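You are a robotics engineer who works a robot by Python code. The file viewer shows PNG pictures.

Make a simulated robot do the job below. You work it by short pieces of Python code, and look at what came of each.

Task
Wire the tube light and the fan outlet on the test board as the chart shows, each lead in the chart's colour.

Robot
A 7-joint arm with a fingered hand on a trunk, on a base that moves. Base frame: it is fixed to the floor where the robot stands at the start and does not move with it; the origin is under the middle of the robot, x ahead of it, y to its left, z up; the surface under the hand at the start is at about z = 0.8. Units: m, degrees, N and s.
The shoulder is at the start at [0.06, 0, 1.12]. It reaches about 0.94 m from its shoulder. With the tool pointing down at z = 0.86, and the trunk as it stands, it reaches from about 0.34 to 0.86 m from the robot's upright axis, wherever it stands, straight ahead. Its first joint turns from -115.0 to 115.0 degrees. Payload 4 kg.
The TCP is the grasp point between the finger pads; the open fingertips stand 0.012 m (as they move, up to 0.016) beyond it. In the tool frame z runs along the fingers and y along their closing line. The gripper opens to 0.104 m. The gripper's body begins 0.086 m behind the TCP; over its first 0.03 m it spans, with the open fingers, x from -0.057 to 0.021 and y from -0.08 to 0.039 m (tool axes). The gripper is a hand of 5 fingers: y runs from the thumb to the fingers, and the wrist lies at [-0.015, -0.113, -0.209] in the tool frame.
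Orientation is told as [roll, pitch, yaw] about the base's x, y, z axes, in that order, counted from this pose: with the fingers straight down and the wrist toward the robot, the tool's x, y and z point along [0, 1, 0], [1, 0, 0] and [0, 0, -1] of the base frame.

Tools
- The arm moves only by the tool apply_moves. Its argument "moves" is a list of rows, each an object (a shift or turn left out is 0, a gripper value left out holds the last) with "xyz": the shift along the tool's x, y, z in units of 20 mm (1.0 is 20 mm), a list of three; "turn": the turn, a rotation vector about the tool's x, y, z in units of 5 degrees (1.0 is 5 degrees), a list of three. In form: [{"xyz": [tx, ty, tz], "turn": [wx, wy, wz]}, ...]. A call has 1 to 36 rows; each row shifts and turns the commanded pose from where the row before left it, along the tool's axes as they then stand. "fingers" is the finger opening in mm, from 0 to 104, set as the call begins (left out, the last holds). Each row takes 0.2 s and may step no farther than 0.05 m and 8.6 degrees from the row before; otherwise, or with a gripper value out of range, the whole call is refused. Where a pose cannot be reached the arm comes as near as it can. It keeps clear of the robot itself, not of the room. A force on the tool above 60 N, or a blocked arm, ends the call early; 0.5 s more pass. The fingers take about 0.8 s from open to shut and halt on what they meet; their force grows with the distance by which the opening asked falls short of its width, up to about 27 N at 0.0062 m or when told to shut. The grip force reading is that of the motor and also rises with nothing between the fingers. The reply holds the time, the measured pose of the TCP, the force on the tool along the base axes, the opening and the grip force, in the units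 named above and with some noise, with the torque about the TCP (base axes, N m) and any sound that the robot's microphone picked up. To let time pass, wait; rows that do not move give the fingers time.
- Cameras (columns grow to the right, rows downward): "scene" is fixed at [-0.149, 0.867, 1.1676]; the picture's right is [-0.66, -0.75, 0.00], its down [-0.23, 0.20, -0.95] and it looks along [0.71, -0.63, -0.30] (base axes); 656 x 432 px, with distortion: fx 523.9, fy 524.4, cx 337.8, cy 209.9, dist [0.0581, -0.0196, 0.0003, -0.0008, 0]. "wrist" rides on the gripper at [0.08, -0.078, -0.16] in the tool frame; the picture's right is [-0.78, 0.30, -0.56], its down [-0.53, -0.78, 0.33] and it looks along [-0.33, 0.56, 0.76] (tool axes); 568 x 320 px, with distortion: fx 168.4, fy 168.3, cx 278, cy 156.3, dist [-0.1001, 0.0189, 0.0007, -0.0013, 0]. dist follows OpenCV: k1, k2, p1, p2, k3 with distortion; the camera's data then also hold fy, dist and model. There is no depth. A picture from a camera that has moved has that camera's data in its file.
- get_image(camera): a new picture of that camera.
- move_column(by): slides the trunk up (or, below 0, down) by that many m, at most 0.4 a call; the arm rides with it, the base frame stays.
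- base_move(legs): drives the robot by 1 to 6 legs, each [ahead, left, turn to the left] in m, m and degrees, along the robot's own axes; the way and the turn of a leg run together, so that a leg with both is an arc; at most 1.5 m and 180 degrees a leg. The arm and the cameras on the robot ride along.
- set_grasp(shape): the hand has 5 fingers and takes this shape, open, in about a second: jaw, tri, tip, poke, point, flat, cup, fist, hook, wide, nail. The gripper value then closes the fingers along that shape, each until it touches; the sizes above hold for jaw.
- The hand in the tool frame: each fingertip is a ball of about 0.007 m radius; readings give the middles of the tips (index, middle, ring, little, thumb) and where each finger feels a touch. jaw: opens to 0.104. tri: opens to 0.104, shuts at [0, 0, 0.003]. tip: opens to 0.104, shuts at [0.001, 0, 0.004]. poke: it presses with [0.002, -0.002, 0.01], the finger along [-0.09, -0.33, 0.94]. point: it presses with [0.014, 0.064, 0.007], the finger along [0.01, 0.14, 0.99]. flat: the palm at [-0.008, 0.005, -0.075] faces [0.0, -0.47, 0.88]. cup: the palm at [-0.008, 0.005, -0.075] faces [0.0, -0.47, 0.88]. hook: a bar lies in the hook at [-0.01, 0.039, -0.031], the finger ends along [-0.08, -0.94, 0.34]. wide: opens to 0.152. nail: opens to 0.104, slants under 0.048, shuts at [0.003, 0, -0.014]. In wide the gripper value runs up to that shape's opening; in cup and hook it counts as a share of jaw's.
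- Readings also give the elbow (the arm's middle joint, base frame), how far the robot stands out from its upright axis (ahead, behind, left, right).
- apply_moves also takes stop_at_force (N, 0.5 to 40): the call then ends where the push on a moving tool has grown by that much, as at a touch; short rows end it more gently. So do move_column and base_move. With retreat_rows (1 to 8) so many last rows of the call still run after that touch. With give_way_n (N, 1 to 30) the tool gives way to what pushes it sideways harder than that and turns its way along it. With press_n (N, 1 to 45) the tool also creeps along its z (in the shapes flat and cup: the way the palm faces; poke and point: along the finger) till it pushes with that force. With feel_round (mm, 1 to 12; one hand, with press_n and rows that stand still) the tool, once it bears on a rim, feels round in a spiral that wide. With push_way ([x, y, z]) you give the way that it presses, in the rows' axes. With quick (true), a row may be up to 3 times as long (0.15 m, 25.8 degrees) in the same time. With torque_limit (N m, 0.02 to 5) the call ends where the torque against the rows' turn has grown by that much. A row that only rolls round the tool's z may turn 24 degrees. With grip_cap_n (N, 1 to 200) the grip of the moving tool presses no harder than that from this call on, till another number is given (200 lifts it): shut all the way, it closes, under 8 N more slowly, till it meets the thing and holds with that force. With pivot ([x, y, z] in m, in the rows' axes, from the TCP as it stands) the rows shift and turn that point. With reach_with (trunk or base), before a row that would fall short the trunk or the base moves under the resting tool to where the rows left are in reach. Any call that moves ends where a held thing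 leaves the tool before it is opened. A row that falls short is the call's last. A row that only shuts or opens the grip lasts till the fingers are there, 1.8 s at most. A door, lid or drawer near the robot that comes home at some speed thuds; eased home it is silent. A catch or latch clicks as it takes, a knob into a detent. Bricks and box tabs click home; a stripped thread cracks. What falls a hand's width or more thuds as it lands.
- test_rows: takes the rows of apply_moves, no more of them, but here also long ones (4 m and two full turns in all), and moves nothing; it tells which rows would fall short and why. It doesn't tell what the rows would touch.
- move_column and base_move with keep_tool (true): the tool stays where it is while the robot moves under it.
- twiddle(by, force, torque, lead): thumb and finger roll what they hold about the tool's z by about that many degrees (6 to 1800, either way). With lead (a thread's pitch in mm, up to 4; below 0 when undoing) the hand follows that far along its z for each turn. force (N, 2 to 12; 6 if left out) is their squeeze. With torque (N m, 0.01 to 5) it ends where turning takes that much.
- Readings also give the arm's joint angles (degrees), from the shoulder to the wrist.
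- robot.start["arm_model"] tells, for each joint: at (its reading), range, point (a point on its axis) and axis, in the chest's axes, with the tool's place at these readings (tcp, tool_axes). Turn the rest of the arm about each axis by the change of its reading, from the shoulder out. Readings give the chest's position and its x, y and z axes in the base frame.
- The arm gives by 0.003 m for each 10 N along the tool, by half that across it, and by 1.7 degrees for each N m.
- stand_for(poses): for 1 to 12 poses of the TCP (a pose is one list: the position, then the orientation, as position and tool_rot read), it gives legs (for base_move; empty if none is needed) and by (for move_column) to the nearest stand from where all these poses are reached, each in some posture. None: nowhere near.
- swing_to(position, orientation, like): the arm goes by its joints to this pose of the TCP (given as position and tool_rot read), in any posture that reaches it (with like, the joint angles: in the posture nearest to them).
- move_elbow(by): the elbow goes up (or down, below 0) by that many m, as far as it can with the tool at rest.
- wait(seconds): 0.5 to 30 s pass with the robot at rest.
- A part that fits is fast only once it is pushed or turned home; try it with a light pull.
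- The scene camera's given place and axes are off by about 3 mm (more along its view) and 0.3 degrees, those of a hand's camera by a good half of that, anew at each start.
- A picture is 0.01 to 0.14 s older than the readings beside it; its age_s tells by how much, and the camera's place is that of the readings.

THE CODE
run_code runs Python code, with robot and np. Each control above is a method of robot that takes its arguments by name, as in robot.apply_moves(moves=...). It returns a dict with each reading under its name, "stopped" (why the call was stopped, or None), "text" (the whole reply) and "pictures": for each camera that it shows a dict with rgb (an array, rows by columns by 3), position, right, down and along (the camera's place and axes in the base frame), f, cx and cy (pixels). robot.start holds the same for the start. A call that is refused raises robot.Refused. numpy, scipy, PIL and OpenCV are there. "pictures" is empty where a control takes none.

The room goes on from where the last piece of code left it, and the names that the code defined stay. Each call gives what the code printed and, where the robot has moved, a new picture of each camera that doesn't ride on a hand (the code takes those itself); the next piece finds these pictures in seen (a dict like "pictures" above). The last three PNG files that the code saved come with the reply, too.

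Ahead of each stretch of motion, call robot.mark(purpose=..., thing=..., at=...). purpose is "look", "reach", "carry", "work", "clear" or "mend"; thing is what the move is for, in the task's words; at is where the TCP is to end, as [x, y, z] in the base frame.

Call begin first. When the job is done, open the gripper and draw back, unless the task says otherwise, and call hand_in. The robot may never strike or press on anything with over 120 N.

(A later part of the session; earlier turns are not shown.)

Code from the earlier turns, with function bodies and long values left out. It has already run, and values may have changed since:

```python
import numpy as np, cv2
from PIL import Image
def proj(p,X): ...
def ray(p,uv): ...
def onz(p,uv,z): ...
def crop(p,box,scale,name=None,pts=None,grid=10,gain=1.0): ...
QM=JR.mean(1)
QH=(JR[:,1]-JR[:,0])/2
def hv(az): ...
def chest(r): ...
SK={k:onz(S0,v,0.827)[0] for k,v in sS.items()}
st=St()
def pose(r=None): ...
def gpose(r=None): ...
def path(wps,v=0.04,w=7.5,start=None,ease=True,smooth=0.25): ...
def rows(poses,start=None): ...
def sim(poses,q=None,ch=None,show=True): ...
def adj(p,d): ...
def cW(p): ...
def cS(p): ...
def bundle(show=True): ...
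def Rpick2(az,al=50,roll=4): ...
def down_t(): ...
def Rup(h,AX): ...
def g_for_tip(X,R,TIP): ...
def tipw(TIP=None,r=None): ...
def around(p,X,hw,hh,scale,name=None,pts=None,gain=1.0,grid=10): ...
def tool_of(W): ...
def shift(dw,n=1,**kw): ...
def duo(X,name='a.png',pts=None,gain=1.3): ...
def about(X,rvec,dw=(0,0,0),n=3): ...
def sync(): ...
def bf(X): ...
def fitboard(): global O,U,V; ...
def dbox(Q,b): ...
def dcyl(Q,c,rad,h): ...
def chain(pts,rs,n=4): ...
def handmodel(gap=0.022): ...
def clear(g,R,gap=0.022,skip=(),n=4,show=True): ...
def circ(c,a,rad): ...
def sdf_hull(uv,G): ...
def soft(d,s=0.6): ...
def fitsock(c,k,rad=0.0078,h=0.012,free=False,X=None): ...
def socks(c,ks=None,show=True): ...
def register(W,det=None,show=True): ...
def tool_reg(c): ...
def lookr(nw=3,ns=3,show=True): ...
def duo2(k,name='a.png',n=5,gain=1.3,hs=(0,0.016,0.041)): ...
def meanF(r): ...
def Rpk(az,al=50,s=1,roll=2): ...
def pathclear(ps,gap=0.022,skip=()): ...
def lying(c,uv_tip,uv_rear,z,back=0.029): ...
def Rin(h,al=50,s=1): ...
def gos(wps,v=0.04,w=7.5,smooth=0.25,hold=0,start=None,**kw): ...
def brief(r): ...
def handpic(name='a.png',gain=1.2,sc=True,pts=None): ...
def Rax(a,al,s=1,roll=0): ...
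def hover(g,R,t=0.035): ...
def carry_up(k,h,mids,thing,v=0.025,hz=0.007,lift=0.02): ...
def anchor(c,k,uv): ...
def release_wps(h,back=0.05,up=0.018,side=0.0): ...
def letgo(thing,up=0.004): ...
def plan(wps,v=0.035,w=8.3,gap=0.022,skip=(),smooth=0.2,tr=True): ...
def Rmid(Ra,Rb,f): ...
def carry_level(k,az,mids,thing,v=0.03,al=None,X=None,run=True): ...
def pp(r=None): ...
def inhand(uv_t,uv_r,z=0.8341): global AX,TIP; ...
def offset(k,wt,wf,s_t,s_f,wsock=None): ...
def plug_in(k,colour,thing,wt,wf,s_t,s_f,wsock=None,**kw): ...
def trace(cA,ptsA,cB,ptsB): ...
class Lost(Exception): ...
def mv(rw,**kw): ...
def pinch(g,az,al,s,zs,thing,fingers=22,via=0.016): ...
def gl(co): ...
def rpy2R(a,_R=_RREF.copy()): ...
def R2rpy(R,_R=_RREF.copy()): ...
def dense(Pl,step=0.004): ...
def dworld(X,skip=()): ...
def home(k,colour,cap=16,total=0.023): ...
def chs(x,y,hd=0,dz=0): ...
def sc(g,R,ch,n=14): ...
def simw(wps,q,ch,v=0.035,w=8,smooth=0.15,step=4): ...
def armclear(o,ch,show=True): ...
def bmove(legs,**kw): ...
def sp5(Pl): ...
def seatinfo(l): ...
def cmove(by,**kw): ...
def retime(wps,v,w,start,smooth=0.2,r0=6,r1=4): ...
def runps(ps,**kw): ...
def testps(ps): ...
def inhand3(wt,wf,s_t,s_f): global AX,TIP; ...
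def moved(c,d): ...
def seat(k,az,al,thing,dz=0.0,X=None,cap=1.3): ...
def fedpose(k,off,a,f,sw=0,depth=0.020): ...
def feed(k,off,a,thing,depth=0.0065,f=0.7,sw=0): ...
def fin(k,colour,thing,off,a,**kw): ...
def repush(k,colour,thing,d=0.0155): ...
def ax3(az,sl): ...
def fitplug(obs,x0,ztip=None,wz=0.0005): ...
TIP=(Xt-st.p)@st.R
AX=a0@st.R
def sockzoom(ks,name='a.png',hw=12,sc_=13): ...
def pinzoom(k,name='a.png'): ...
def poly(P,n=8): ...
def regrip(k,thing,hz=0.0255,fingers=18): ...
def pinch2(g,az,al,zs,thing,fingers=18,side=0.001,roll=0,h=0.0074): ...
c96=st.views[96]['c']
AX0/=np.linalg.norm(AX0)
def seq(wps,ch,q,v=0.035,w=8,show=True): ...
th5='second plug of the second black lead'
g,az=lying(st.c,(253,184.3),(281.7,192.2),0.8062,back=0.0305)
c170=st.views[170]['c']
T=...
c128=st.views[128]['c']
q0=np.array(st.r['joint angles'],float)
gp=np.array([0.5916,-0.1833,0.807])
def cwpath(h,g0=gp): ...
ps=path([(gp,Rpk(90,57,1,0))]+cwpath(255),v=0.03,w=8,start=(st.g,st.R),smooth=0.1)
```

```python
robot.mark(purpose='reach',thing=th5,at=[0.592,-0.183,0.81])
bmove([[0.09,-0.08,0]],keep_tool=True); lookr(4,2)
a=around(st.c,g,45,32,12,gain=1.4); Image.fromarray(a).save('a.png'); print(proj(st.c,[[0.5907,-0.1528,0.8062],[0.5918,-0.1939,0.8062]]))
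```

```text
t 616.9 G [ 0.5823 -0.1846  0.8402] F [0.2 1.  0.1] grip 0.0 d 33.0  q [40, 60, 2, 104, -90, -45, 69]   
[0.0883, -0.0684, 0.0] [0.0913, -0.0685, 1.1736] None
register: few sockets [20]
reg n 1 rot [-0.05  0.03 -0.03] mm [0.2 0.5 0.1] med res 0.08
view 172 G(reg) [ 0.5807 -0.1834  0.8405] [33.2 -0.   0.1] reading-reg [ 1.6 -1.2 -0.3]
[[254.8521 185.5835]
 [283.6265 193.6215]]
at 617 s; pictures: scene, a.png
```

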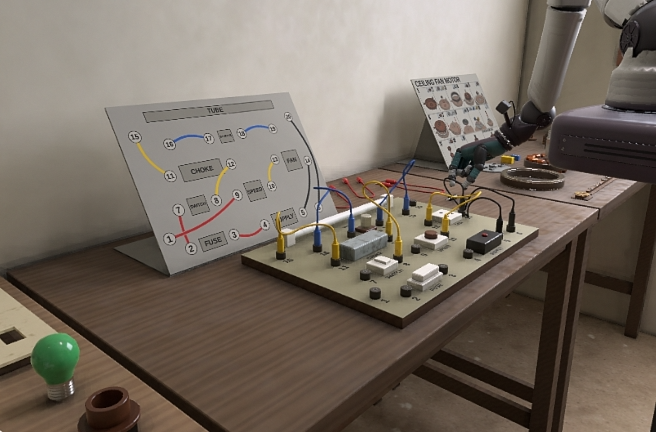

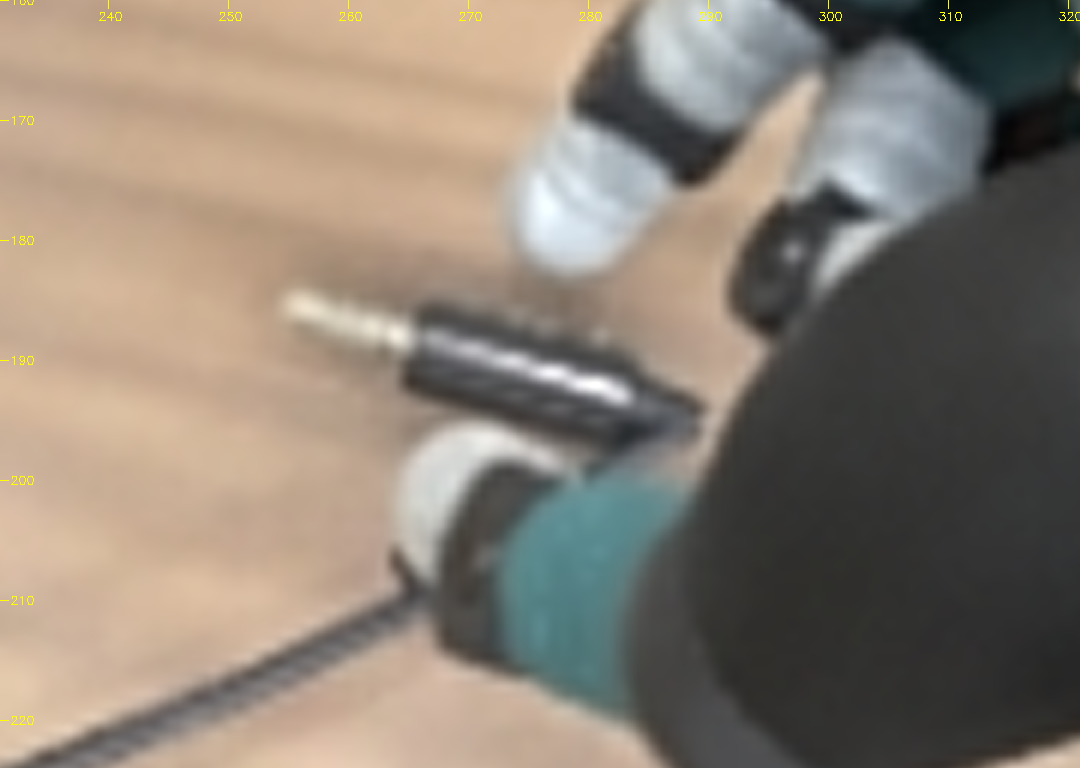

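```python
g,az=lying(st.c,(254.6,185.2),(283.4,193.2),0.8062,back=0.0305)
R_=Rpk(az,57,1,0); gg=np.r_[g[:2],0.8072]+R_[:,1]*0.0015*[1,1,0]; d_=hv(az)
gos([(gg+d_*0.013+[0,0,0.016],R_),(gg+d_*0.013+[0,0,0.002],R_),(gg+[0,0,0.001],R_),(gg,R_)],v=0.009,smooth=0.02,fingers=18)
r=mv([{'xyz':[0,0,0]}]*2,fingers=0,grip_cap_n=5); st.hold=dict(al=57,s=1,az=az)
cg=st.g.copy(); lookr(4,2); handpic(gain=1.4,sc=False); seatinfo(r); print(pp(),r['touch'])
```

```text
az 91.6 len 41.2 pinch [ 0.592  -0.1828  0.8062]
t 618.9 G [ 0.593  -0.1832  0.8078] F [-1.5  1.7  5.2] grip 0.1 d 33.3 touch IT q [38, 66, 2, 98, -90, -45, 68]   
t 620.3 G [ 0.5933 -0.1841  0.8098] F [-1.4  0.6  5.6] grip 4.8 d 22.4 touch IT q [38, 66, 2, 98, -90, -45, 68]   
register: few sockets [20]
reg n 1 rot [-0.06 -0.1  -0.06] mm [-0.7  1.  -0.4] med res 0.14
view 173 G(reg) [ 0.5936 -0.1835  0.8089] [33.1 -0.1  1.8] reading-reg [-0.2 -0.7  0.8]
620.3 touch dz [np.float64(-1.4), np.float64(-7.6)] d 22.4 gap 0.0055 F 5.65 grip 4.8 Gz 0.8098
[ 0.0013 -0.0016  0.0036] [[-0.0006, 0.0035, 0.0053], None, None, None, [-0.0022, -0.0114, 0.009]]
at 620 s; pictures: scene, a.png
```

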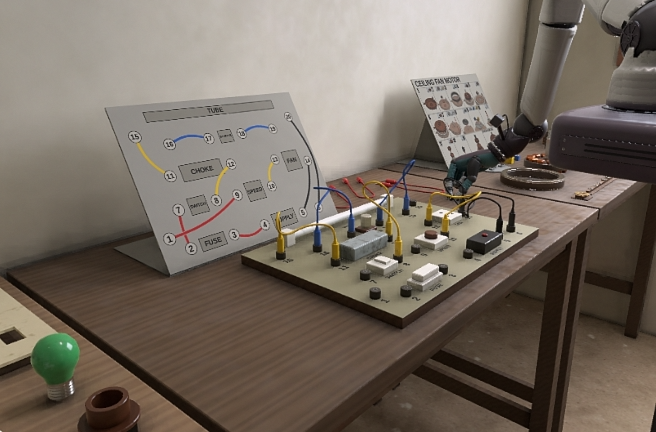

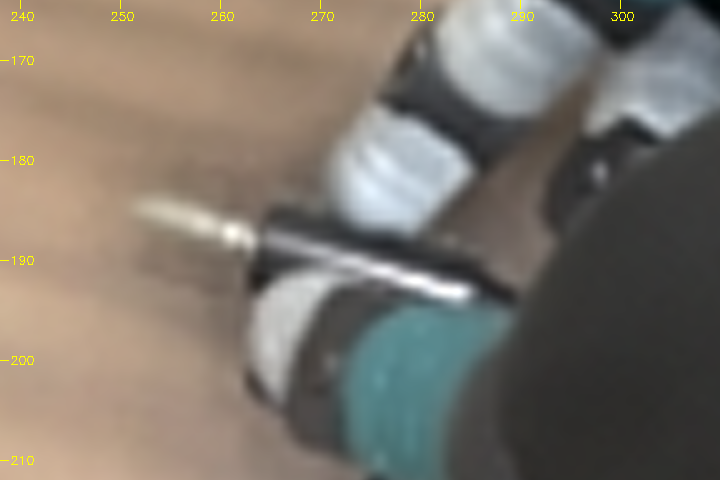

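```python
robot.mark(purpose='carry',thing=th5+' to socket 20',at=[float(SK[20][0]),float(SK[20][1]),0.866])
st.g=st.g-[0,0,0.0015]
gos([(st.g+[0,0,0.014],st.R)],v=0.005); seatinfo(st.r); print(pp())
lookr(4,2); a=around(st.c,st.g,50,40,10,gain=1.4); Image.fromarray(a).save('a.png')
```

```text
t 621.8 G [ 0.5935 -0.1817  0.8192] F [ 0.  -0.4  0.7] grip 3.3 d 12.1  q [38, 64, 2, 100, -90, -45, 69]  stopped in row 4: the held thing left the tool; the commanded pose is now the measured one 
Traceback (most recent call last):
  File "code276", line 3, in <module>
    gos([(st.g+[0,0,0.014],st.R)],v=0.005); seatinfo(st.r); print(pp())
    ~~~^^^^^^^^^^^^^^^^^^^^^^^^^^^^^^^^^^^
  File "code45", line 6, in gos
    r=mv(rw[i:i+36],**kw)
  File "code85", line 7, in mv
    st.g,st.R=gpose(); raise Lost(r['stopped'])
                       ^^^^^^^^^^^^^^^^^^^^^^^^
Lost: stopped in row 4: the held thing left the tool; the commanded pose is now the measured one
at 622 s; pictures: scene
```

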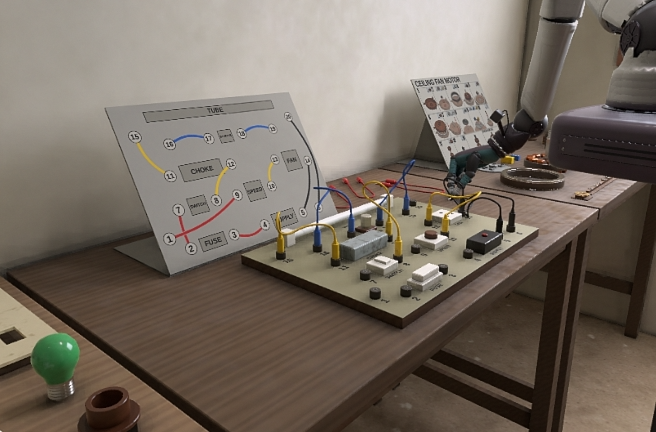

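```python
lookr(4,2); a=around(st.c,st.g,50,40,10,gain=1.4); Image.fromarray(a).save('a.png')
for l in st.log[-3:]:
    p_,R_=pose(l); f=np.array(l['fingertips']); W=p_+f[[0,4]]@R_.T
    print(l['t'],'Gz',round(gpose(l)[0][2],4),'tips z',np.round(W[:,2],4),'touch',[None if l['touch'][i] is None else np.round((p_+R_@np.array(l['touch'][i])),4) for i in (0,4)],f[0],f[4],l['touch'][4])
```

```text
register: few sockets [20]
reg n 1 rot [-0.03 -0.04 -0.03] mm [-0.2  0.4 -0.2] med res 0.06
view 174 G(reg) [ 0.5934 -0.1817  0.8193] [33.  -0.2  1.6] reading-reg [ 0.1 -0.1 -0.1]
618.9 Gz 0.8078 tips z [0.8073 0.8088] touch [array([ 0.6094, -0.1829,  0.7992]), array([ 0.5732, -0.1831,  0.7984])] [0.0001 0.0164 0.0042] [ 0.0019 -0.0169  0.0033] [-0.004, -0.019, 0.0118]
620.3 Gz 0.8098 tips z [0.8092 0.8114] touch [array([ 0.596 , -0.1841,  0.8078]), array([ 0.5811, -0.1839,  0.8038])] [0.0005 0.0093 0.0044] [ 0.0021 -0.0131  0.0027] [-0.0022, -0.0114, 0.009]
Traceback (most recent call last):
  File "code277", line 4, in <module>
    print(l['t'],'Gz',round(gpose(l)[0][2],4),'tips z',np.round(W[:,2],4),'touch',[None if l['touch'][i] is None else np.round((p_+R_@np.array(l['touch'][i])),4) for i in (0,4)],f[0],f[4],l['touch'][4])
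                                                                                           ~^^^^^^^^^
KeyError: 'touch'
at 622 s; pictures: a.png
```

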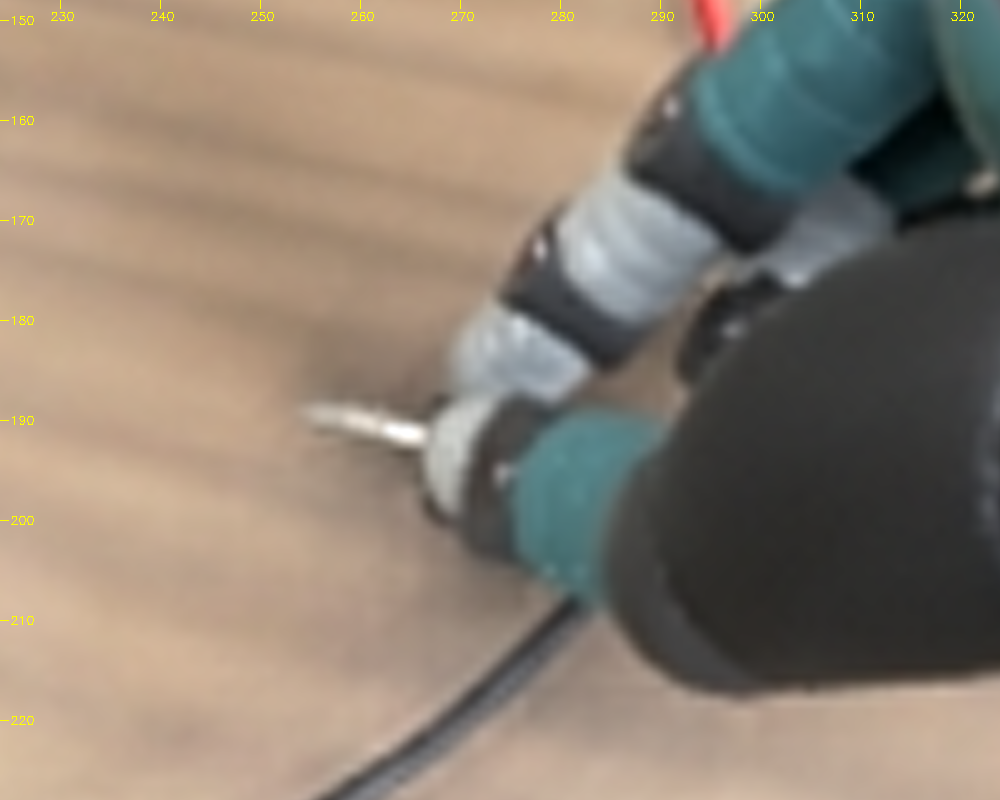

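```python
P=onz(st.c,[(254,189.3),(266,191.6)],0.8062); az=np.degrees(np.arctan2(*(P[0]-P[1])[1::-1])); g=P[0]-hv(az)*0.031; print(g,az)
Rh=Rpk(az,84,1,0); gh=hover(g+[0,0,0.002],Rh,0.022)
robot.mark(purpose='mend',thing=th5+', pinch it again',at=[float(x) for x in g])
gos([(gh,Rh)],v=0.01,w=8,fingers=18); lookr(4,2)
a=around(st.c,g,45,32,12,gain=1.4); Image.fromarray(a).save('a.png')
```

```text
[ 0.5936 -0.1879  0.8062] 98.48079868891608
t 623.3 G [ 0.5853 -0.1841  0.8286] F [ 0.  -0.3  0.3] grip 0.0 d 32.9  q [27, 54, -1, 112, -62, -30, 32]   
register: few sockets [20]
reg n 1 rot [-0.01 -0.07 -0.03] mm [-0.7  0.3 -0.3] med res 0.1
view 175 G(reg) [ 0.5852 -0.1828  0.8275] [6.2 0.1 8.5] reading-reg [ 0.  -1.3  1.1]
at 623 s; pictures: scene, a.png
```

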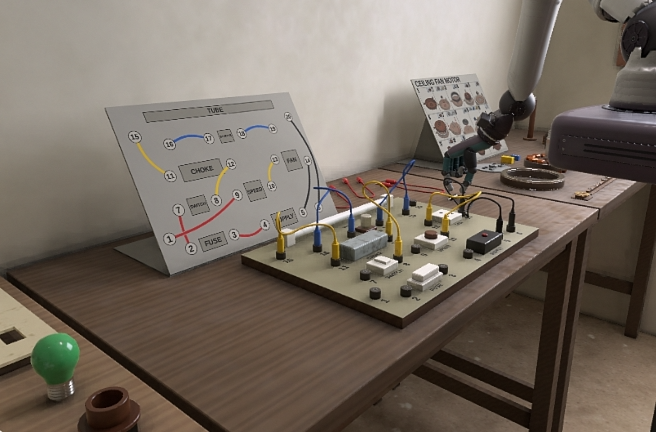

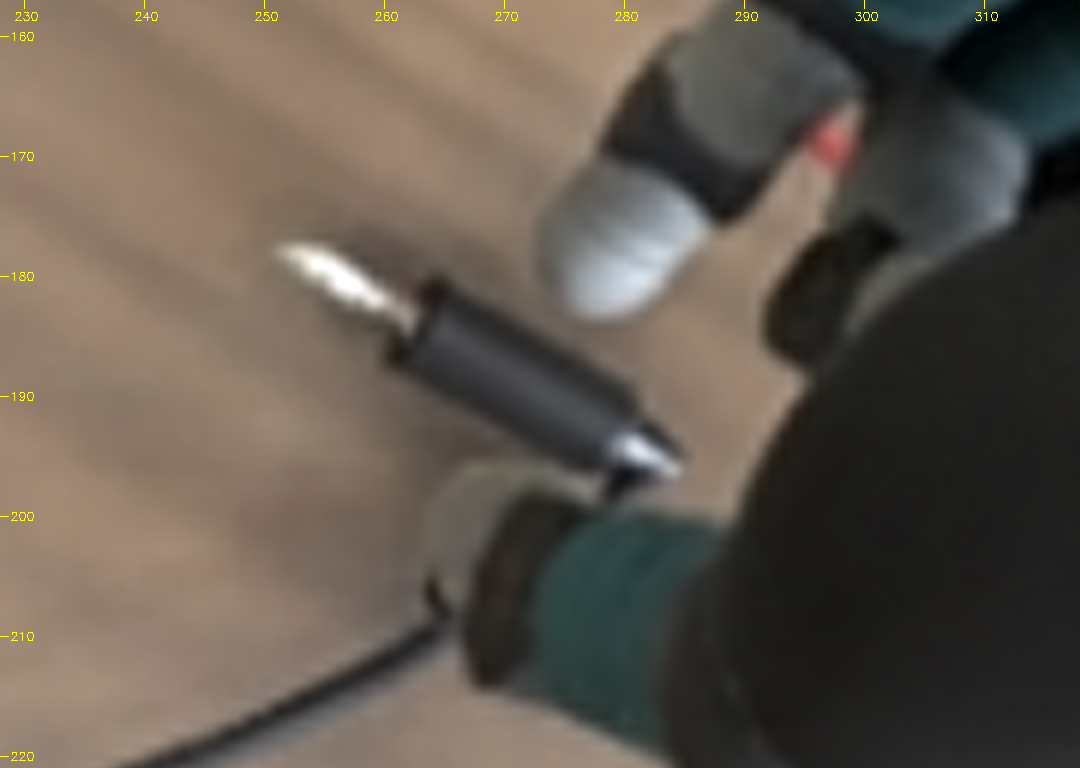

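```python
g,az=lying(st.c,(251.5,177.6),(279.5,193),0.8062,back=0.0325)
R_=Rpk(az,84,1,0); gg=np.r_[g[:2],0.8072]+R_[:,1]*0.0008*[1,1,0]; d_=hv(az)
gos([(gg+d_*0.012+[0,0,0.014],R_),(gg+d_*0.012+[0,0,0.003],R_),(gg+[0,0,0.002],R_),(gg,R_)],v=0.009,smooth=0.02,fingers=18)
r=mv([{'xyz':[0,0,0]}]*2,fingers=0,grip_cap_n=5); st.hold=dict(al=84,s=1,az=az)
seatinfo(r); print(pp(),r['touch']); p_,R_=pose(r); print(p_+np.array(r['fingertips'])[[0,4]]@R_.T)
lookr(4,2); handpic(gain=1.4,sc=False)
```

```text
az 97.6 len 42.1 pinch [ 0.5935 -0.1896  0.8062]
t 624.9 G [ 0.5954 -0.1886  0.809 ] F [-1.   0.6  3.6] grip 0.1 d 31.4 touch IT q [26, 58, -2, 109, -58, -30, 29]   
t 626.0 G [ 0.5964 -0.1896  0.8073] F [0.3 0.8 4.9] grip 4.9 d 22.9 touch IT q [26, 58, -2, 109, -58, -30, 29]   
626.0 touch dz [np.float64(-3.8), np.float64(-1.9)] d 22.9 gap 0.0076 F 4.87 grip 4.9 Gz 0.8073
[ 0.0003 -0.0006  0.0039] [[0.0023, 0.0077, 0.0085], None, None, None, [-0.0011, -0.0082, 0.0052]]
[[ 0.606  -0.1882  0.8066]
 [ 0.5834 -0.1917  0.8074]]
register: few sockets [20]
reg n 1 rot [ 0.01 -0.09 -0.03] mm [-1.2  0.1 -0.7] med res 0.12
view 176 G(reg) [ 0.596  -0.1882  0.8073] [ 5.8 -0.4  7.4] reading-reg [ 0.4 -1.4 -0. ]
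at 626 s; pictures: scene, a.png
```

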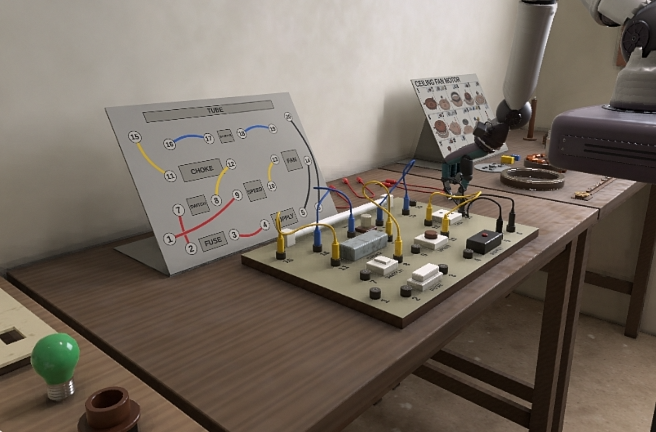

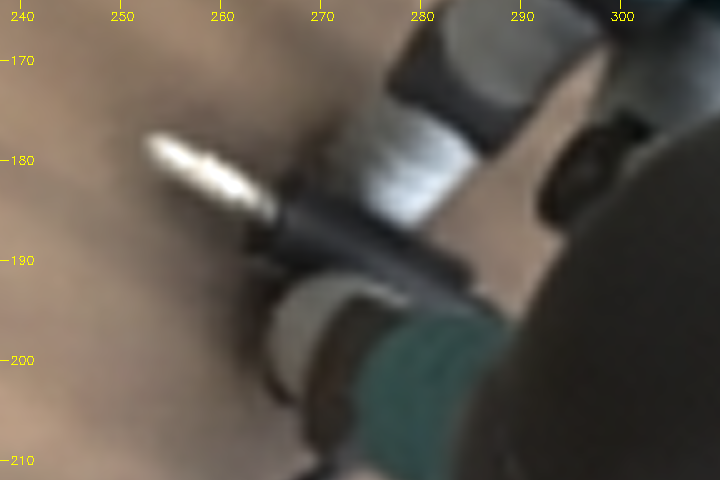

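```python
st.g=st.g-[0,0,0.001]
clear(SK[20]+[0,0,0.0056],Rpk(92,52),0.008,skip=('s20',))
wps=carry_level(20,92,[((0.595,-0.10,0.856),94)],th5,v=0.022)
lookr(4,3); handpic(gain=1.4); seatinfo(st.r); print(pp())
```

```text
[(20.5, 'index', 'board'), (22.4, 'curl', 'board'), (23.9, 'thumb', 'board'), (30.1, 'thumb', 'k14')]
sim n 10 end [ -5.  49.  -6. 120. -21. -26.  25.   0.] min [ -5.  47.  -6. 109. -60. -30.  25.   0.] max [ 26.  57.  -0. 120. -21. -24.  32.   0.]
path clearance [(10.4, 'tips', 's20', 8), (19.3, 'tips', 's20', 7), (27.7, 'tips', 's20', 6)]
t 627.2 G [ 0.5942 -0.1899  0.8187] F [ 0.1  0.4 -0.3] grip 5.0 d 22.6 touch IT q [26, 56, -2, 110, -59, -30, 30]   
t 630.3 G [ 0.5877 -0.0294  0.8492] F [ 0.1  0.6 -0.2] grip 5.5 d 22.6 touch IT q [-4, 48, -6, 120, -22, -25, 25]   
register: few sockets []
view 177 G(reg) [ 0.5893 -0.0285  0.846 ] [5.9 2.3 2.2] reading-reg [-1.6 -0.9  3.3]
630.3 touch dz [np.float64(-1.5), np.float64(-2.0)] d 22.6 gap 0.0053 F -0.2 grip 5.5 Gz 0.8492
[ 0.0005 -0.0008  0.0036]
at 630 s; pictures: scene, a.png
```

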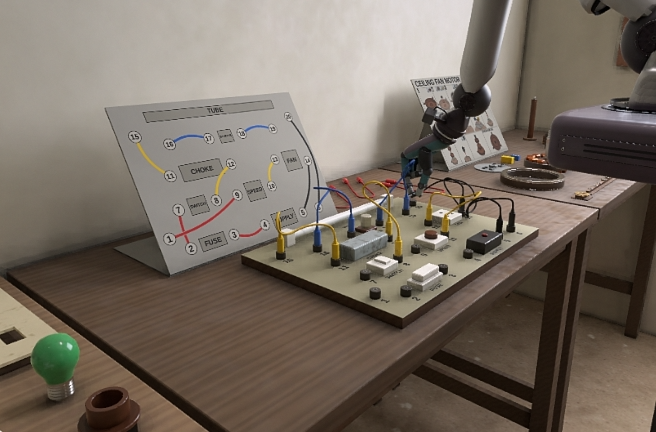

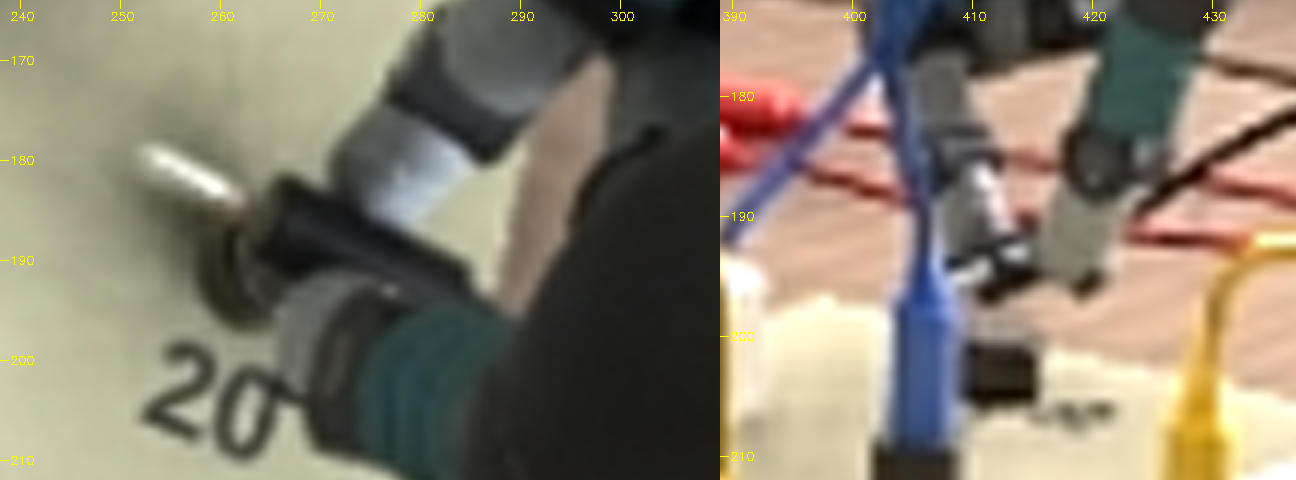

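```python
st.g=np.array([0.5888,-0.0287,0.8470])
seat(20,92,52,th5,dz=0.0002); handpic(gain=1.5)
```

```text
t 631.3 G [ 0.5907 -0.0271  0.837 ] F [0.  0.  4.5] grip 5.3 d 22.6 touch IT q [-6, 51, -6, 119, -20, -27, 24]   
t 633.2 G [ 0.5904 -0.0282  0.8349] F [0.7 0.3 1.4] grip 1.5 d 24.0 touch IT q [33, 63, 16, 112, -69, -34, 56]   
register: few sockets []
view 178 G(reg) [ 0.5919 -0.0268  0.8349] [38.1  1.9  1.9] reading-reg [-1.5 -1.4 -0. ]
pinch above the plug axis, mm: 0.7 pp [ 0.0006 -0.0012  0.0041]
633.2 touch dz [np.float64(-0.7), np.float64(-0.6)] d 24.0 gap 0.0052 F 1.43 grip 1.5 Gz 0.8349
at 633 s; pictures: scene, a.png
```

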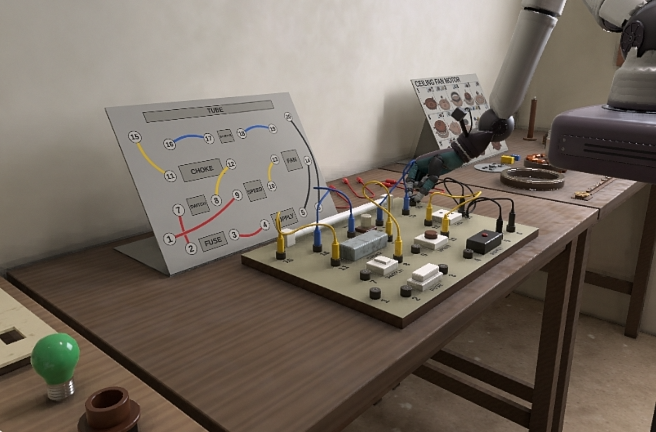

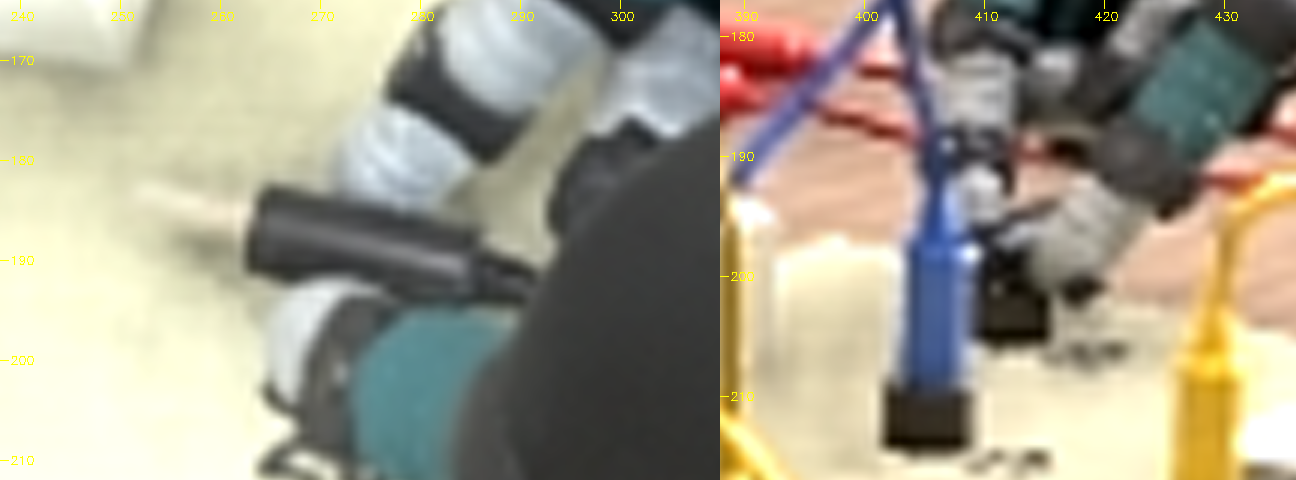

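```python
mv([{'xyz':[0,0,0]}],fingers=0,grip_cap_n=7)
inhand((251.7,183.5),(285.3,190.7))
h=262; Ri=Rup(h,AX); gi=g_for_tip(SK[20]+[0,0,0.007],Ri,TIP); clear(gi-[0,0,0.027],Ri,0.012,skip=('s20',))
wps=[(st.g+[0,-0.003,0.022],st.R),(np.array([0.595,-0.085,0.885]),Rpk(55,56)),(np.array([0.60,-0.125,0.90]),Rpk(5,62)),(np.array([0.598,-0.115,0.90]),Rpk(320,80)),(np.array([0.594,-0.07,0.895]),Rmid(Rpk(h+20,80),Ri,0.65)),(gi+[0,0,0.014],Ri),(gi,Ri)]
ps=retime(wps,0.02,7,(st.g,st.R),smooth=0.12,r0=3,r1=3); o=sim(ps); pathclear(ps[3:],0.012,skip=('s20','k6')); armclear(o,chest(st.r)); print(np.round(o[::4]).astype(int)); testps(ps)
```

```text
t 634.7 G [ 0.592  -0.0271  0.8343] F [ 0.8 -0.2  1.2] grip 7.2 d 21.0 touch IT q [33, 63, 16, 112, -69, -34, 56]   
TIP [ 0.0218 -0.0007  0.0215] AX [ 0.7847 -0.0508  0.6178] len 0.04087995183413349
[(20.2, 'index', 'board'), (21.7, 'thumb', 'board'), (22.9, 'curl', 'k14'), (31.1, 'index', 'k14')]
sim n 36 end [ 50. 106.  83.  68. 136. -98.  10.   0.] min [-11.  44.  -3.  68. -70. -98.  -8.   0.] max [ 50. 106.  83. 129. 139. -33.  57.   0.]
path clearance [(22.3, 'index', 'k14', 32), (22.7, 'index', 'k14', 31), (25.4, 'index', 'k14', 30)]
arm clearance [(112, 'k6', 0), (113, 'k14', 0), (114, 'cord1819', 15)] elbow end [ 0.368 -0.323  1.073]
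[[ 33  62  16 112 -69 -34  56   0]
 [ 30  54  14 121 -41 -37  46   0]
 [ 16  47   7 129   2 -42  42   0]
 [ -3  44   0 126  49 -37  34   0]
 [ -9  44   0 114 107 -41   2   0]
 [  3  51  16  95 131 -66  -8   0]
 [ 24  62  40  82 137 -84  -4   0]
 [ 39  79  62  74 139 -94   7   0]
 [ 49  99  79  70 139 -97  11   0]]
every row is in reach
at 635 s; pictures: scene
```

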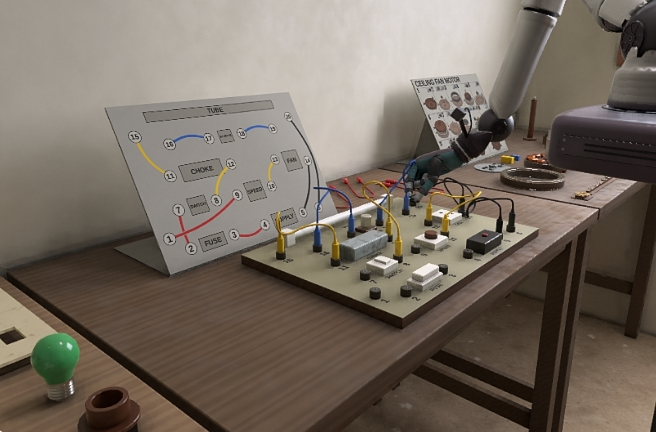

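```python
robot.mark(purpose='carry',thing=th5+' to socket 20',at=[float(x) for x in gi])
runps(ps); duo2(20,hs=(0,0.007,0.023,0.048),gain=1.4); pinzoom(20,'b.png'); print(st.r['elbow'],proj(st.c,st.p+st.R@TIP))
```

```text
t 642.3 G [ 0.59   -0.0284  0.8628] F [ 0.6 -0.3 -0.4] grip 7.4 d 21.3 touch IT q [47, 96, 68, 68, 151, -92, 1]   
register: few sockets [20]
reg n 1 rot [-0.06 -0.05 -0.  ] mm [-0.6  0.7 -0.2] med res 0.14
view 179 G(reg) [ 0.5902 -0.0285  0.8607] [-51.7  -2.9 171.9] reading-reg [-0.2  0.1  2. ]
[0.3869, -0.3215, 1.1387] [[251.6527 183.4897]]
at 648 s; pictures: scene, a.png, b.png
```

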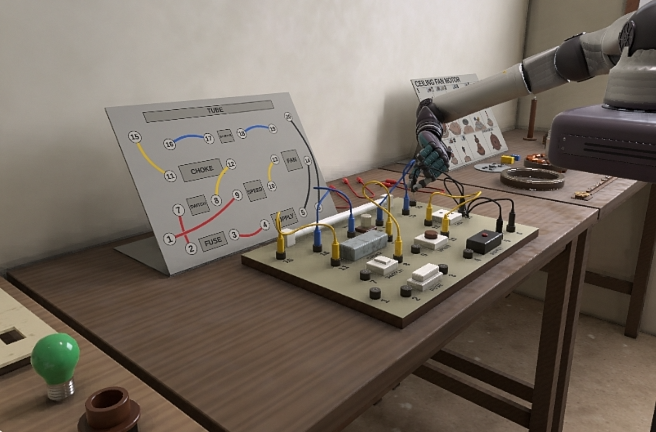

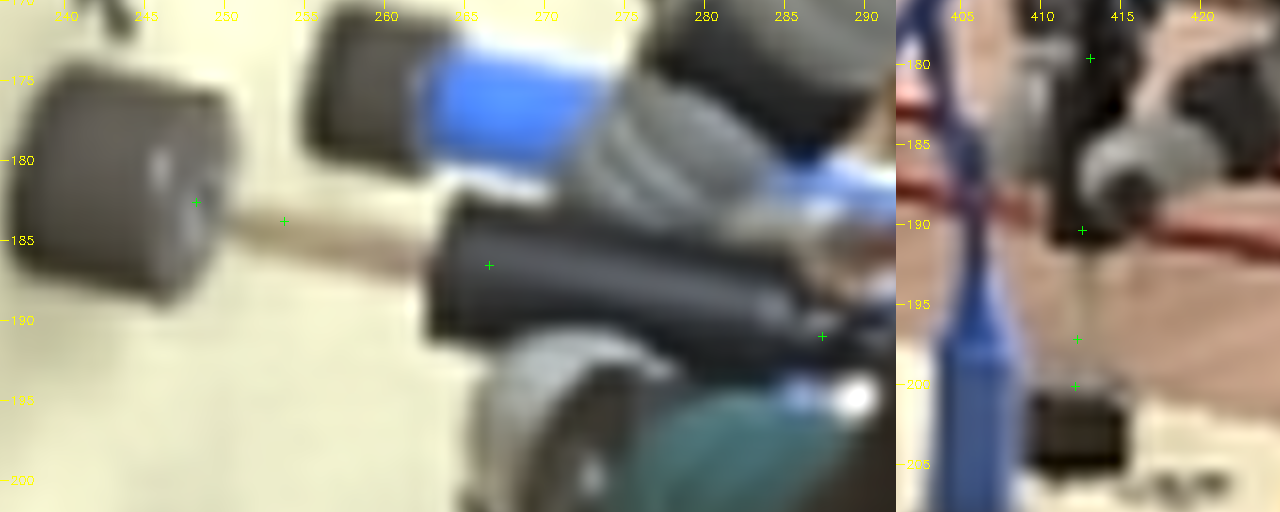

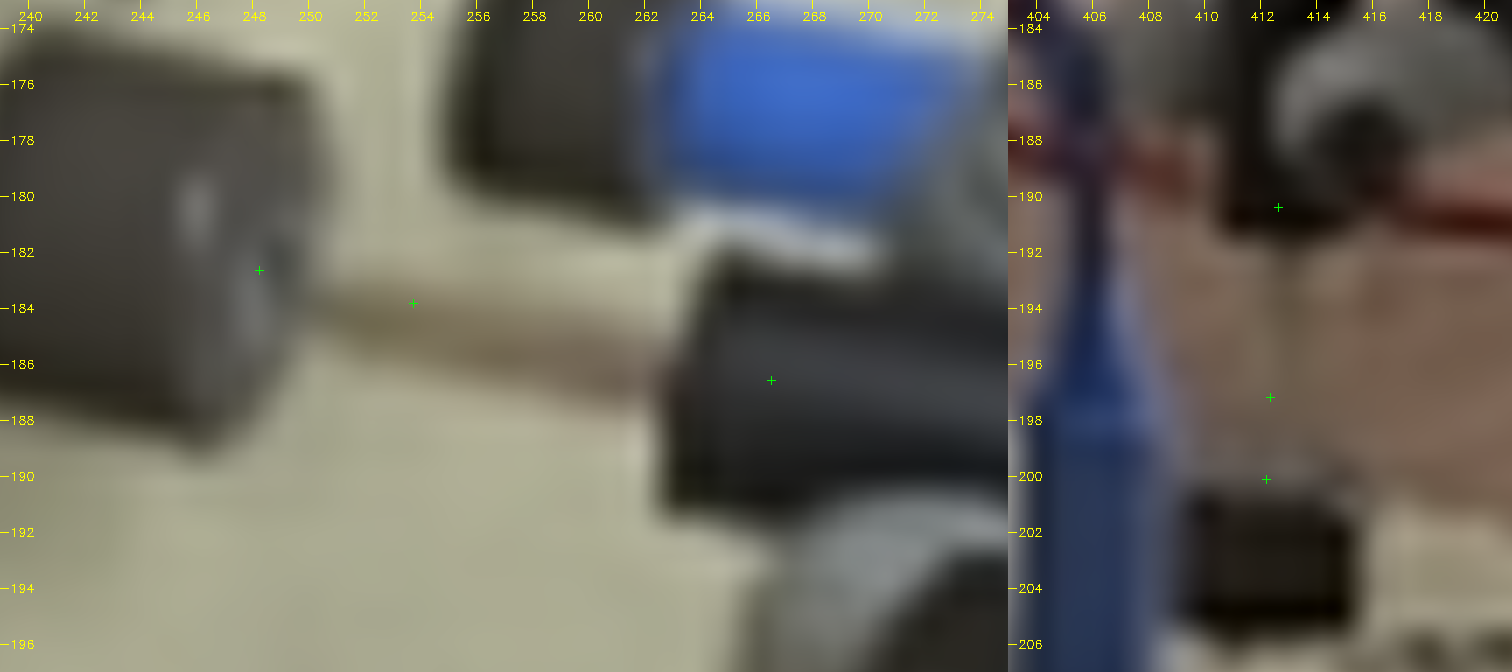

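```python
off,a=offset(20,(251.2,184.3),(264,186.9),(412.8,198.2),(412.9,191.3),wsock=(248.0,182.4))
print('prior',np.round((st.p+st.R@TIP-SK[20])*1000,1), np.round(np.degrees(-(st.R@AX)[:2]),1), pp())
c_=anchor(st.c,20,(248.0,182.4))
# tip on the wrist ray at the in-hand distance
for uv,P_ in (((251.2,184.3),st.p+st.R@TIP),((264,186.9),st.p+st.R@(TIP-AX*0.016))):
    dist=np.linalg.norm(P_-st.c['position']); X_=c_['position']+ray(c_,uv)[0]*dist; print(np.round((X_-SK[20])*1000,1),proj(st.s,X_))
```

```text
tip mm [ 1.2 -2.   4.5] [array([-0.33, -0.76]), array([-0.34, -0.27])] lean [0.5 0.2] len 16.1
prior [ 0.5 -1.2  4.8] [-0.   0.1] [ 0.0011 -0.0008  0.0033]
[ 1.7 -0.9  4.9] [[411.9795 197.8482]]
[ 1.5 -0.9 20.8] [[412.3733 191.1277]]
at 648 s; pictures: none, as the robot has not moved
```

```python
off=np.array([0.0014,-0.0014,0.0047]); a=np.array([0,0,1.0])
r=feed(20,off,a,th5,f=0); F=meanF(r)
if F[2]<5.0 and np.hypot(F[0],F[1])<2.5: r=home(20,'black',total=0.0225)
duo2(20,hs=(0,0.025),gain=1.4); print(st.plugged)
```

```text
t 650.4 G [ 0.5877 -0.0257  0.8513] F [-0.3  0.5  4.8] grip 6.8 d 20.2 touch IT q [48, 99, 70, 68, 148, -92, 2]   
t 651.1 G [ 0.5877 -0.0258  0.8508] F [-0.5  0.2  4.9] grip 15.8 d 18.1 touch IT q [48, 99, 70, 68, 148, -92, 2]   
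t 653.0 G [ 0.5868 -0.0284  0.8408] F [ 1.  -1.5 16.3] grip 16.2 d 18.7 touch IT q [47, 100, 70, 66, 147, -92, 0]   
register: few sockets []
view 180 G(reg) [ 0.588  -0.0286  0.8386] [-52.2  -2.9 171.8] reading-reg [-1.2  0.2  2.1]
{19: 'blue', 18: 'blue', 13: 'yellow', 10: 'yellow', 14: 'black', 5: 'black', 6: 'black', 16: 'blue', 17: 'blue', 8: 'yellow', 12: 'yellow', 15: 'yellow', 11: 'yellow'}
at 653 s; pictures: scene, a.png
```

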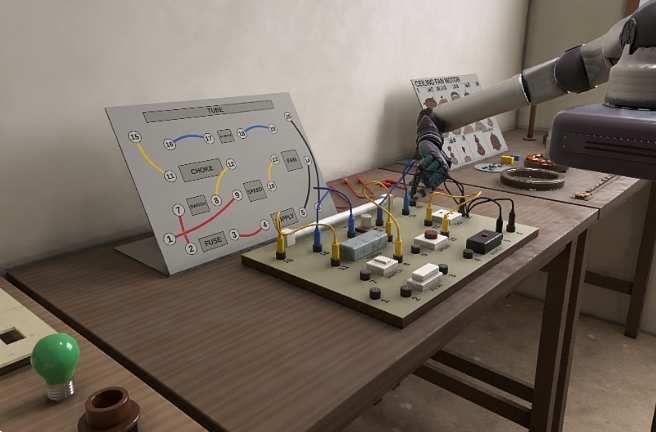

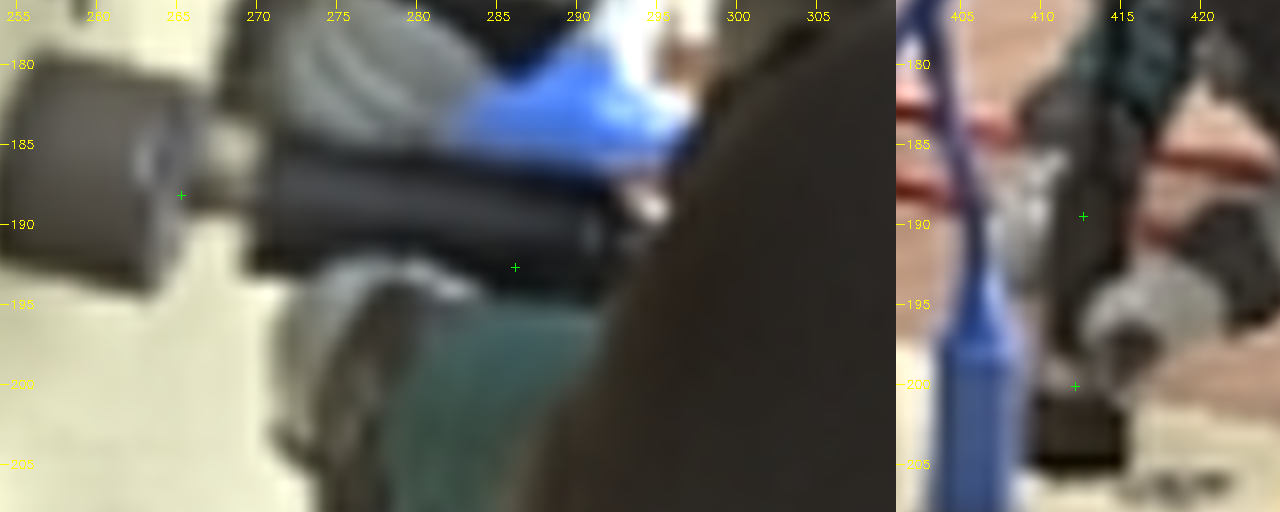

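```python
regrip(20,th5,0.025); duo2(20,hs=(0,0.007,0.032),gain=1.5,n=4); print(proj(st.c,st.g))
```

```text
t 654.0 G [ 0.5885 -0.0265  0.8394] F [-1.  -0.8  0. ] grip 0.0 d 35.8  q [47, 100, 70, 67, 147, -92, 1]   
register: few sockets []
view 181 G(reg) [ 0.5883 -0.0271  0.8379] [-51.7  -2.9 171.9] reading-reg [0.2 0.6 1.4]
t 655.2 G [ 0.5881 -0.0269  0.8552] F [-0.5 -0.8 -0.1] grip 0.0 d 33.5  q [48, 99, 70, 68, 148, -92, 2]   
register: few sockets [20]
reg n 1 rot [-0.03 -0.07  0.01] mm [-1.   0.3 -0.1] med res 0.14
view 182 G(reg) [ 0.5887 -0.026   0.8536] [-51.7  -2.9 171.9] reading-reg [-0.6 -0.9  1.6]
register: few sockets [20]
reg n 1 rot [-0.03 -0.07  0.01] mm [-1.   0.3 -0.1] med res 0.14
view 183 G(reg) [ 0.5887 -0.026   0.8536] [-51.7  -2.9 171.9] reading-reg [-0.6 -0.9  1.6]
[[274.1916 187.9792]]
at 655 s; pictures: scene, a.png
```

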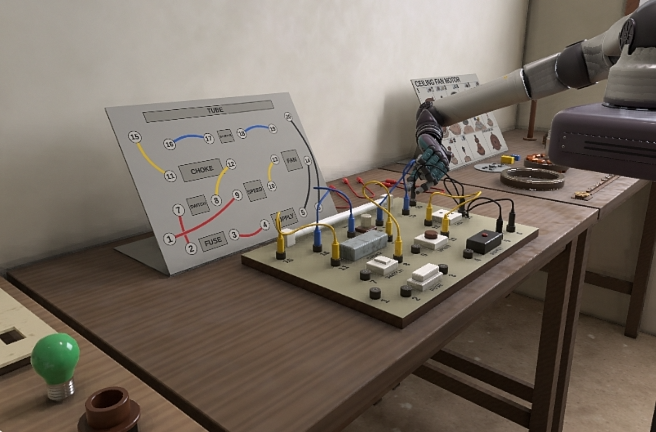

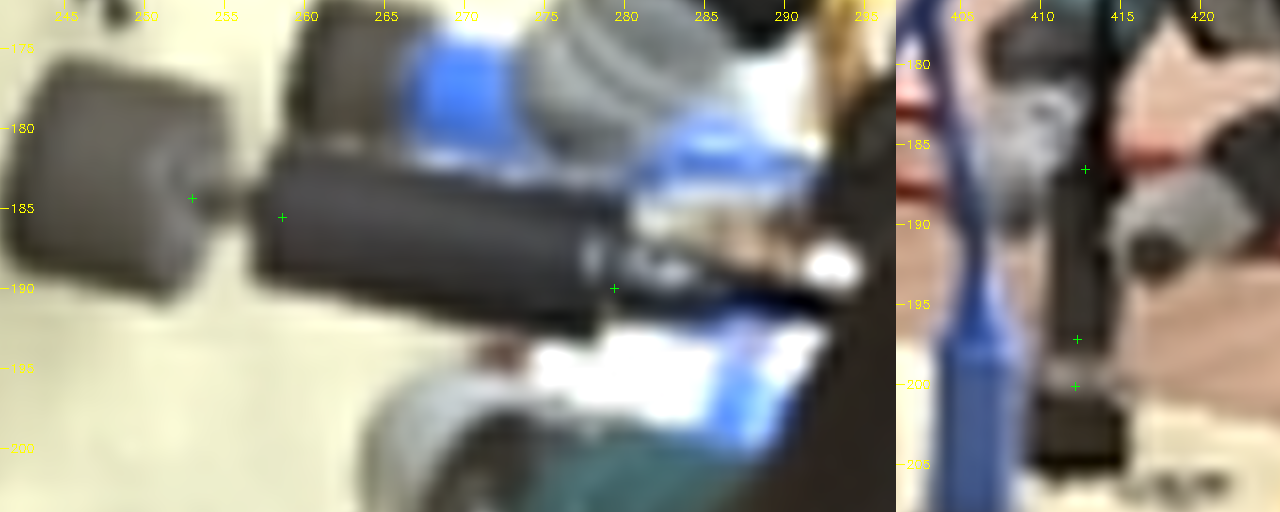

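```python
repush(20,'black',th5,0.0135)
```

```text
t 656.7 G [ 0.5879 -0.0267  0.8554] F [ 0.1 -0.2 -0.1] grip 15.8 d 20.7 touch IT q [48, 99, 70, 68, 148, -92, 2]   
t 658.4 G [ 0.5882 -0.027   0.8475] F [-0.9 -0.8 13.2] grip 15.8 d 19.4 touch IT q [47, 100, 70, 67, 148, -92, 1] heard: snap  
register: few sockets []
view 184 G(reg) [ 0.5888 -0.0268  0.8459] [-52.   -3.  171.8] reading-reg [-0.5 -0.1  1.6]
{19: 'blue', 18: 'blue', 13: 'yellow', 10: 'yellow', 14: 'black', 5: 'black', 6: 'black', 16: 'blue', 17: 'blue', 8: 'yellow', 12: 'yellow', 15: 'yellow', 11: 'yellow', 20: 'black'}
at 658 s; pictures: scene, a.png
```

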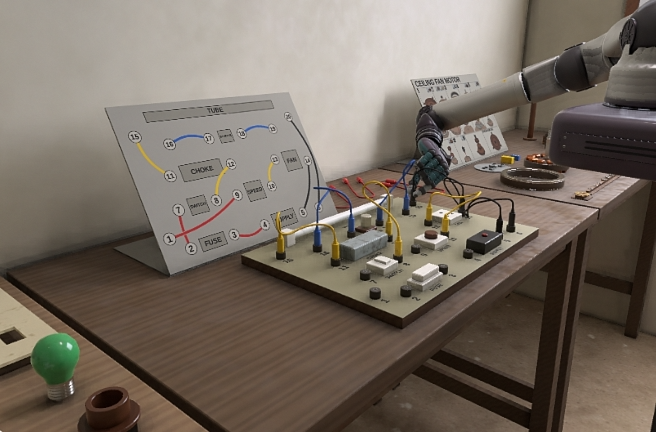

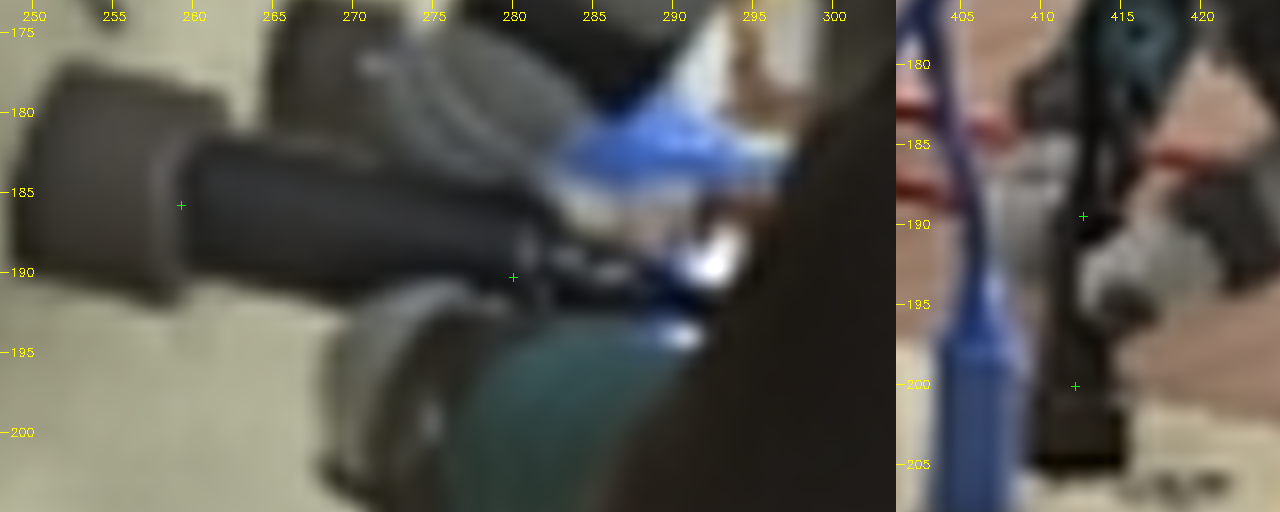

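```python
tr1='first plug of the first red lead'
g,az=lying(c96,(130.3,218.9),(118.3,215),0.8062,back=0.031)
Rh=Rpk(az,83,1,0); gh=hover(g+[0,0,0.002],Rh,0.035); g0=st.g+[0,0,0.004]
wps=[(g0+hv(262)*0.02+[0,0,0.016],st.R),(np.array([0.605,-0.10,0.905]),Rmid(st.R,Rh,0.15)),(np.array([0.70,-0.14,0.905]),Rmid(st.R,Rh,0.62)),(gh+[-0.005,0,0.015],Rh),(gh,Rh)]
ps=retime(wps,0.03,8,(g0,st.R),smooth=0.1,r0=3,r1=2); o=sim(ps); pathclear(ps[2:],0.018,skip=('p20','k6')); armclear(o,chest(st.r)); clear(np.r_[g[:2],0.807],Rh,0.018)
if testps(ps):
    robot.mark(purpose='clear',thing=th5,at=[float(x) for x in g0])
    mv(shift([0,0,0.005],1),fingers=18); st.g=g0
    robot.mark(purpose='reach',thing=tr1,at=[float(x) for x in g])
    runps(ps); lookr(4,3)
    a=around(st.c,g,45,32,12,gain=1.2); Image.fromarray(a).save('a.png'); crop(st.s,(300,130,560,260),5.5,'b.png',grid=20,gain=1.1)
```

```text
az 23.3 len 41.5 pinch [ 0.7839 -0.1484  0.8062]
sim n 21 end [ 19.  75.  38.  71.  84. -58. -54.   0.] min [  19.   72.   38.   54.   84. -106.  -57.    0.] max [ 50. 103.  78.  72. 144. -58.   4.   0.]
path clearance [(32.7, 'curl', 'k14', 0), (44.9, 'index', 'table', 18), (49.5, 'index', 'table', 17)]
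arm clearance [(120, 'wall', 10), (121, 'wall', 11), (122, 'wall', 9)] elbow end [ 0.468 -0.178  1.269]
[(12.3, 'index', 'table'), (16.5, 'thumb', 'table'), (27.8, 'curl', 'table'), (77.8, 'palm', 'table')]
every row is in reach
t 659.4 G [ 0.589  -0.0263  0.8453] F [-0.3 -0.4  0.3] grip 0.0 d 33.9  q [47, 100, 70, 67, 147, -92, 1]   
t 664.8 G [ 0.788  -0.1333  0.8379] F [0.5 0.3 0.4] grip 0.0 d 33.9  q [25, 80, 50, 71, 73, -66, -55]   
register: few sockets []
view 185 G(reg) [ 0.7904 -0.133   0.8361] [  6.8  -0.4 -66.3] reading-reg [-2.4 -0.3  1.8]
at 665 s; pictures: scene, a.png, b.png
```

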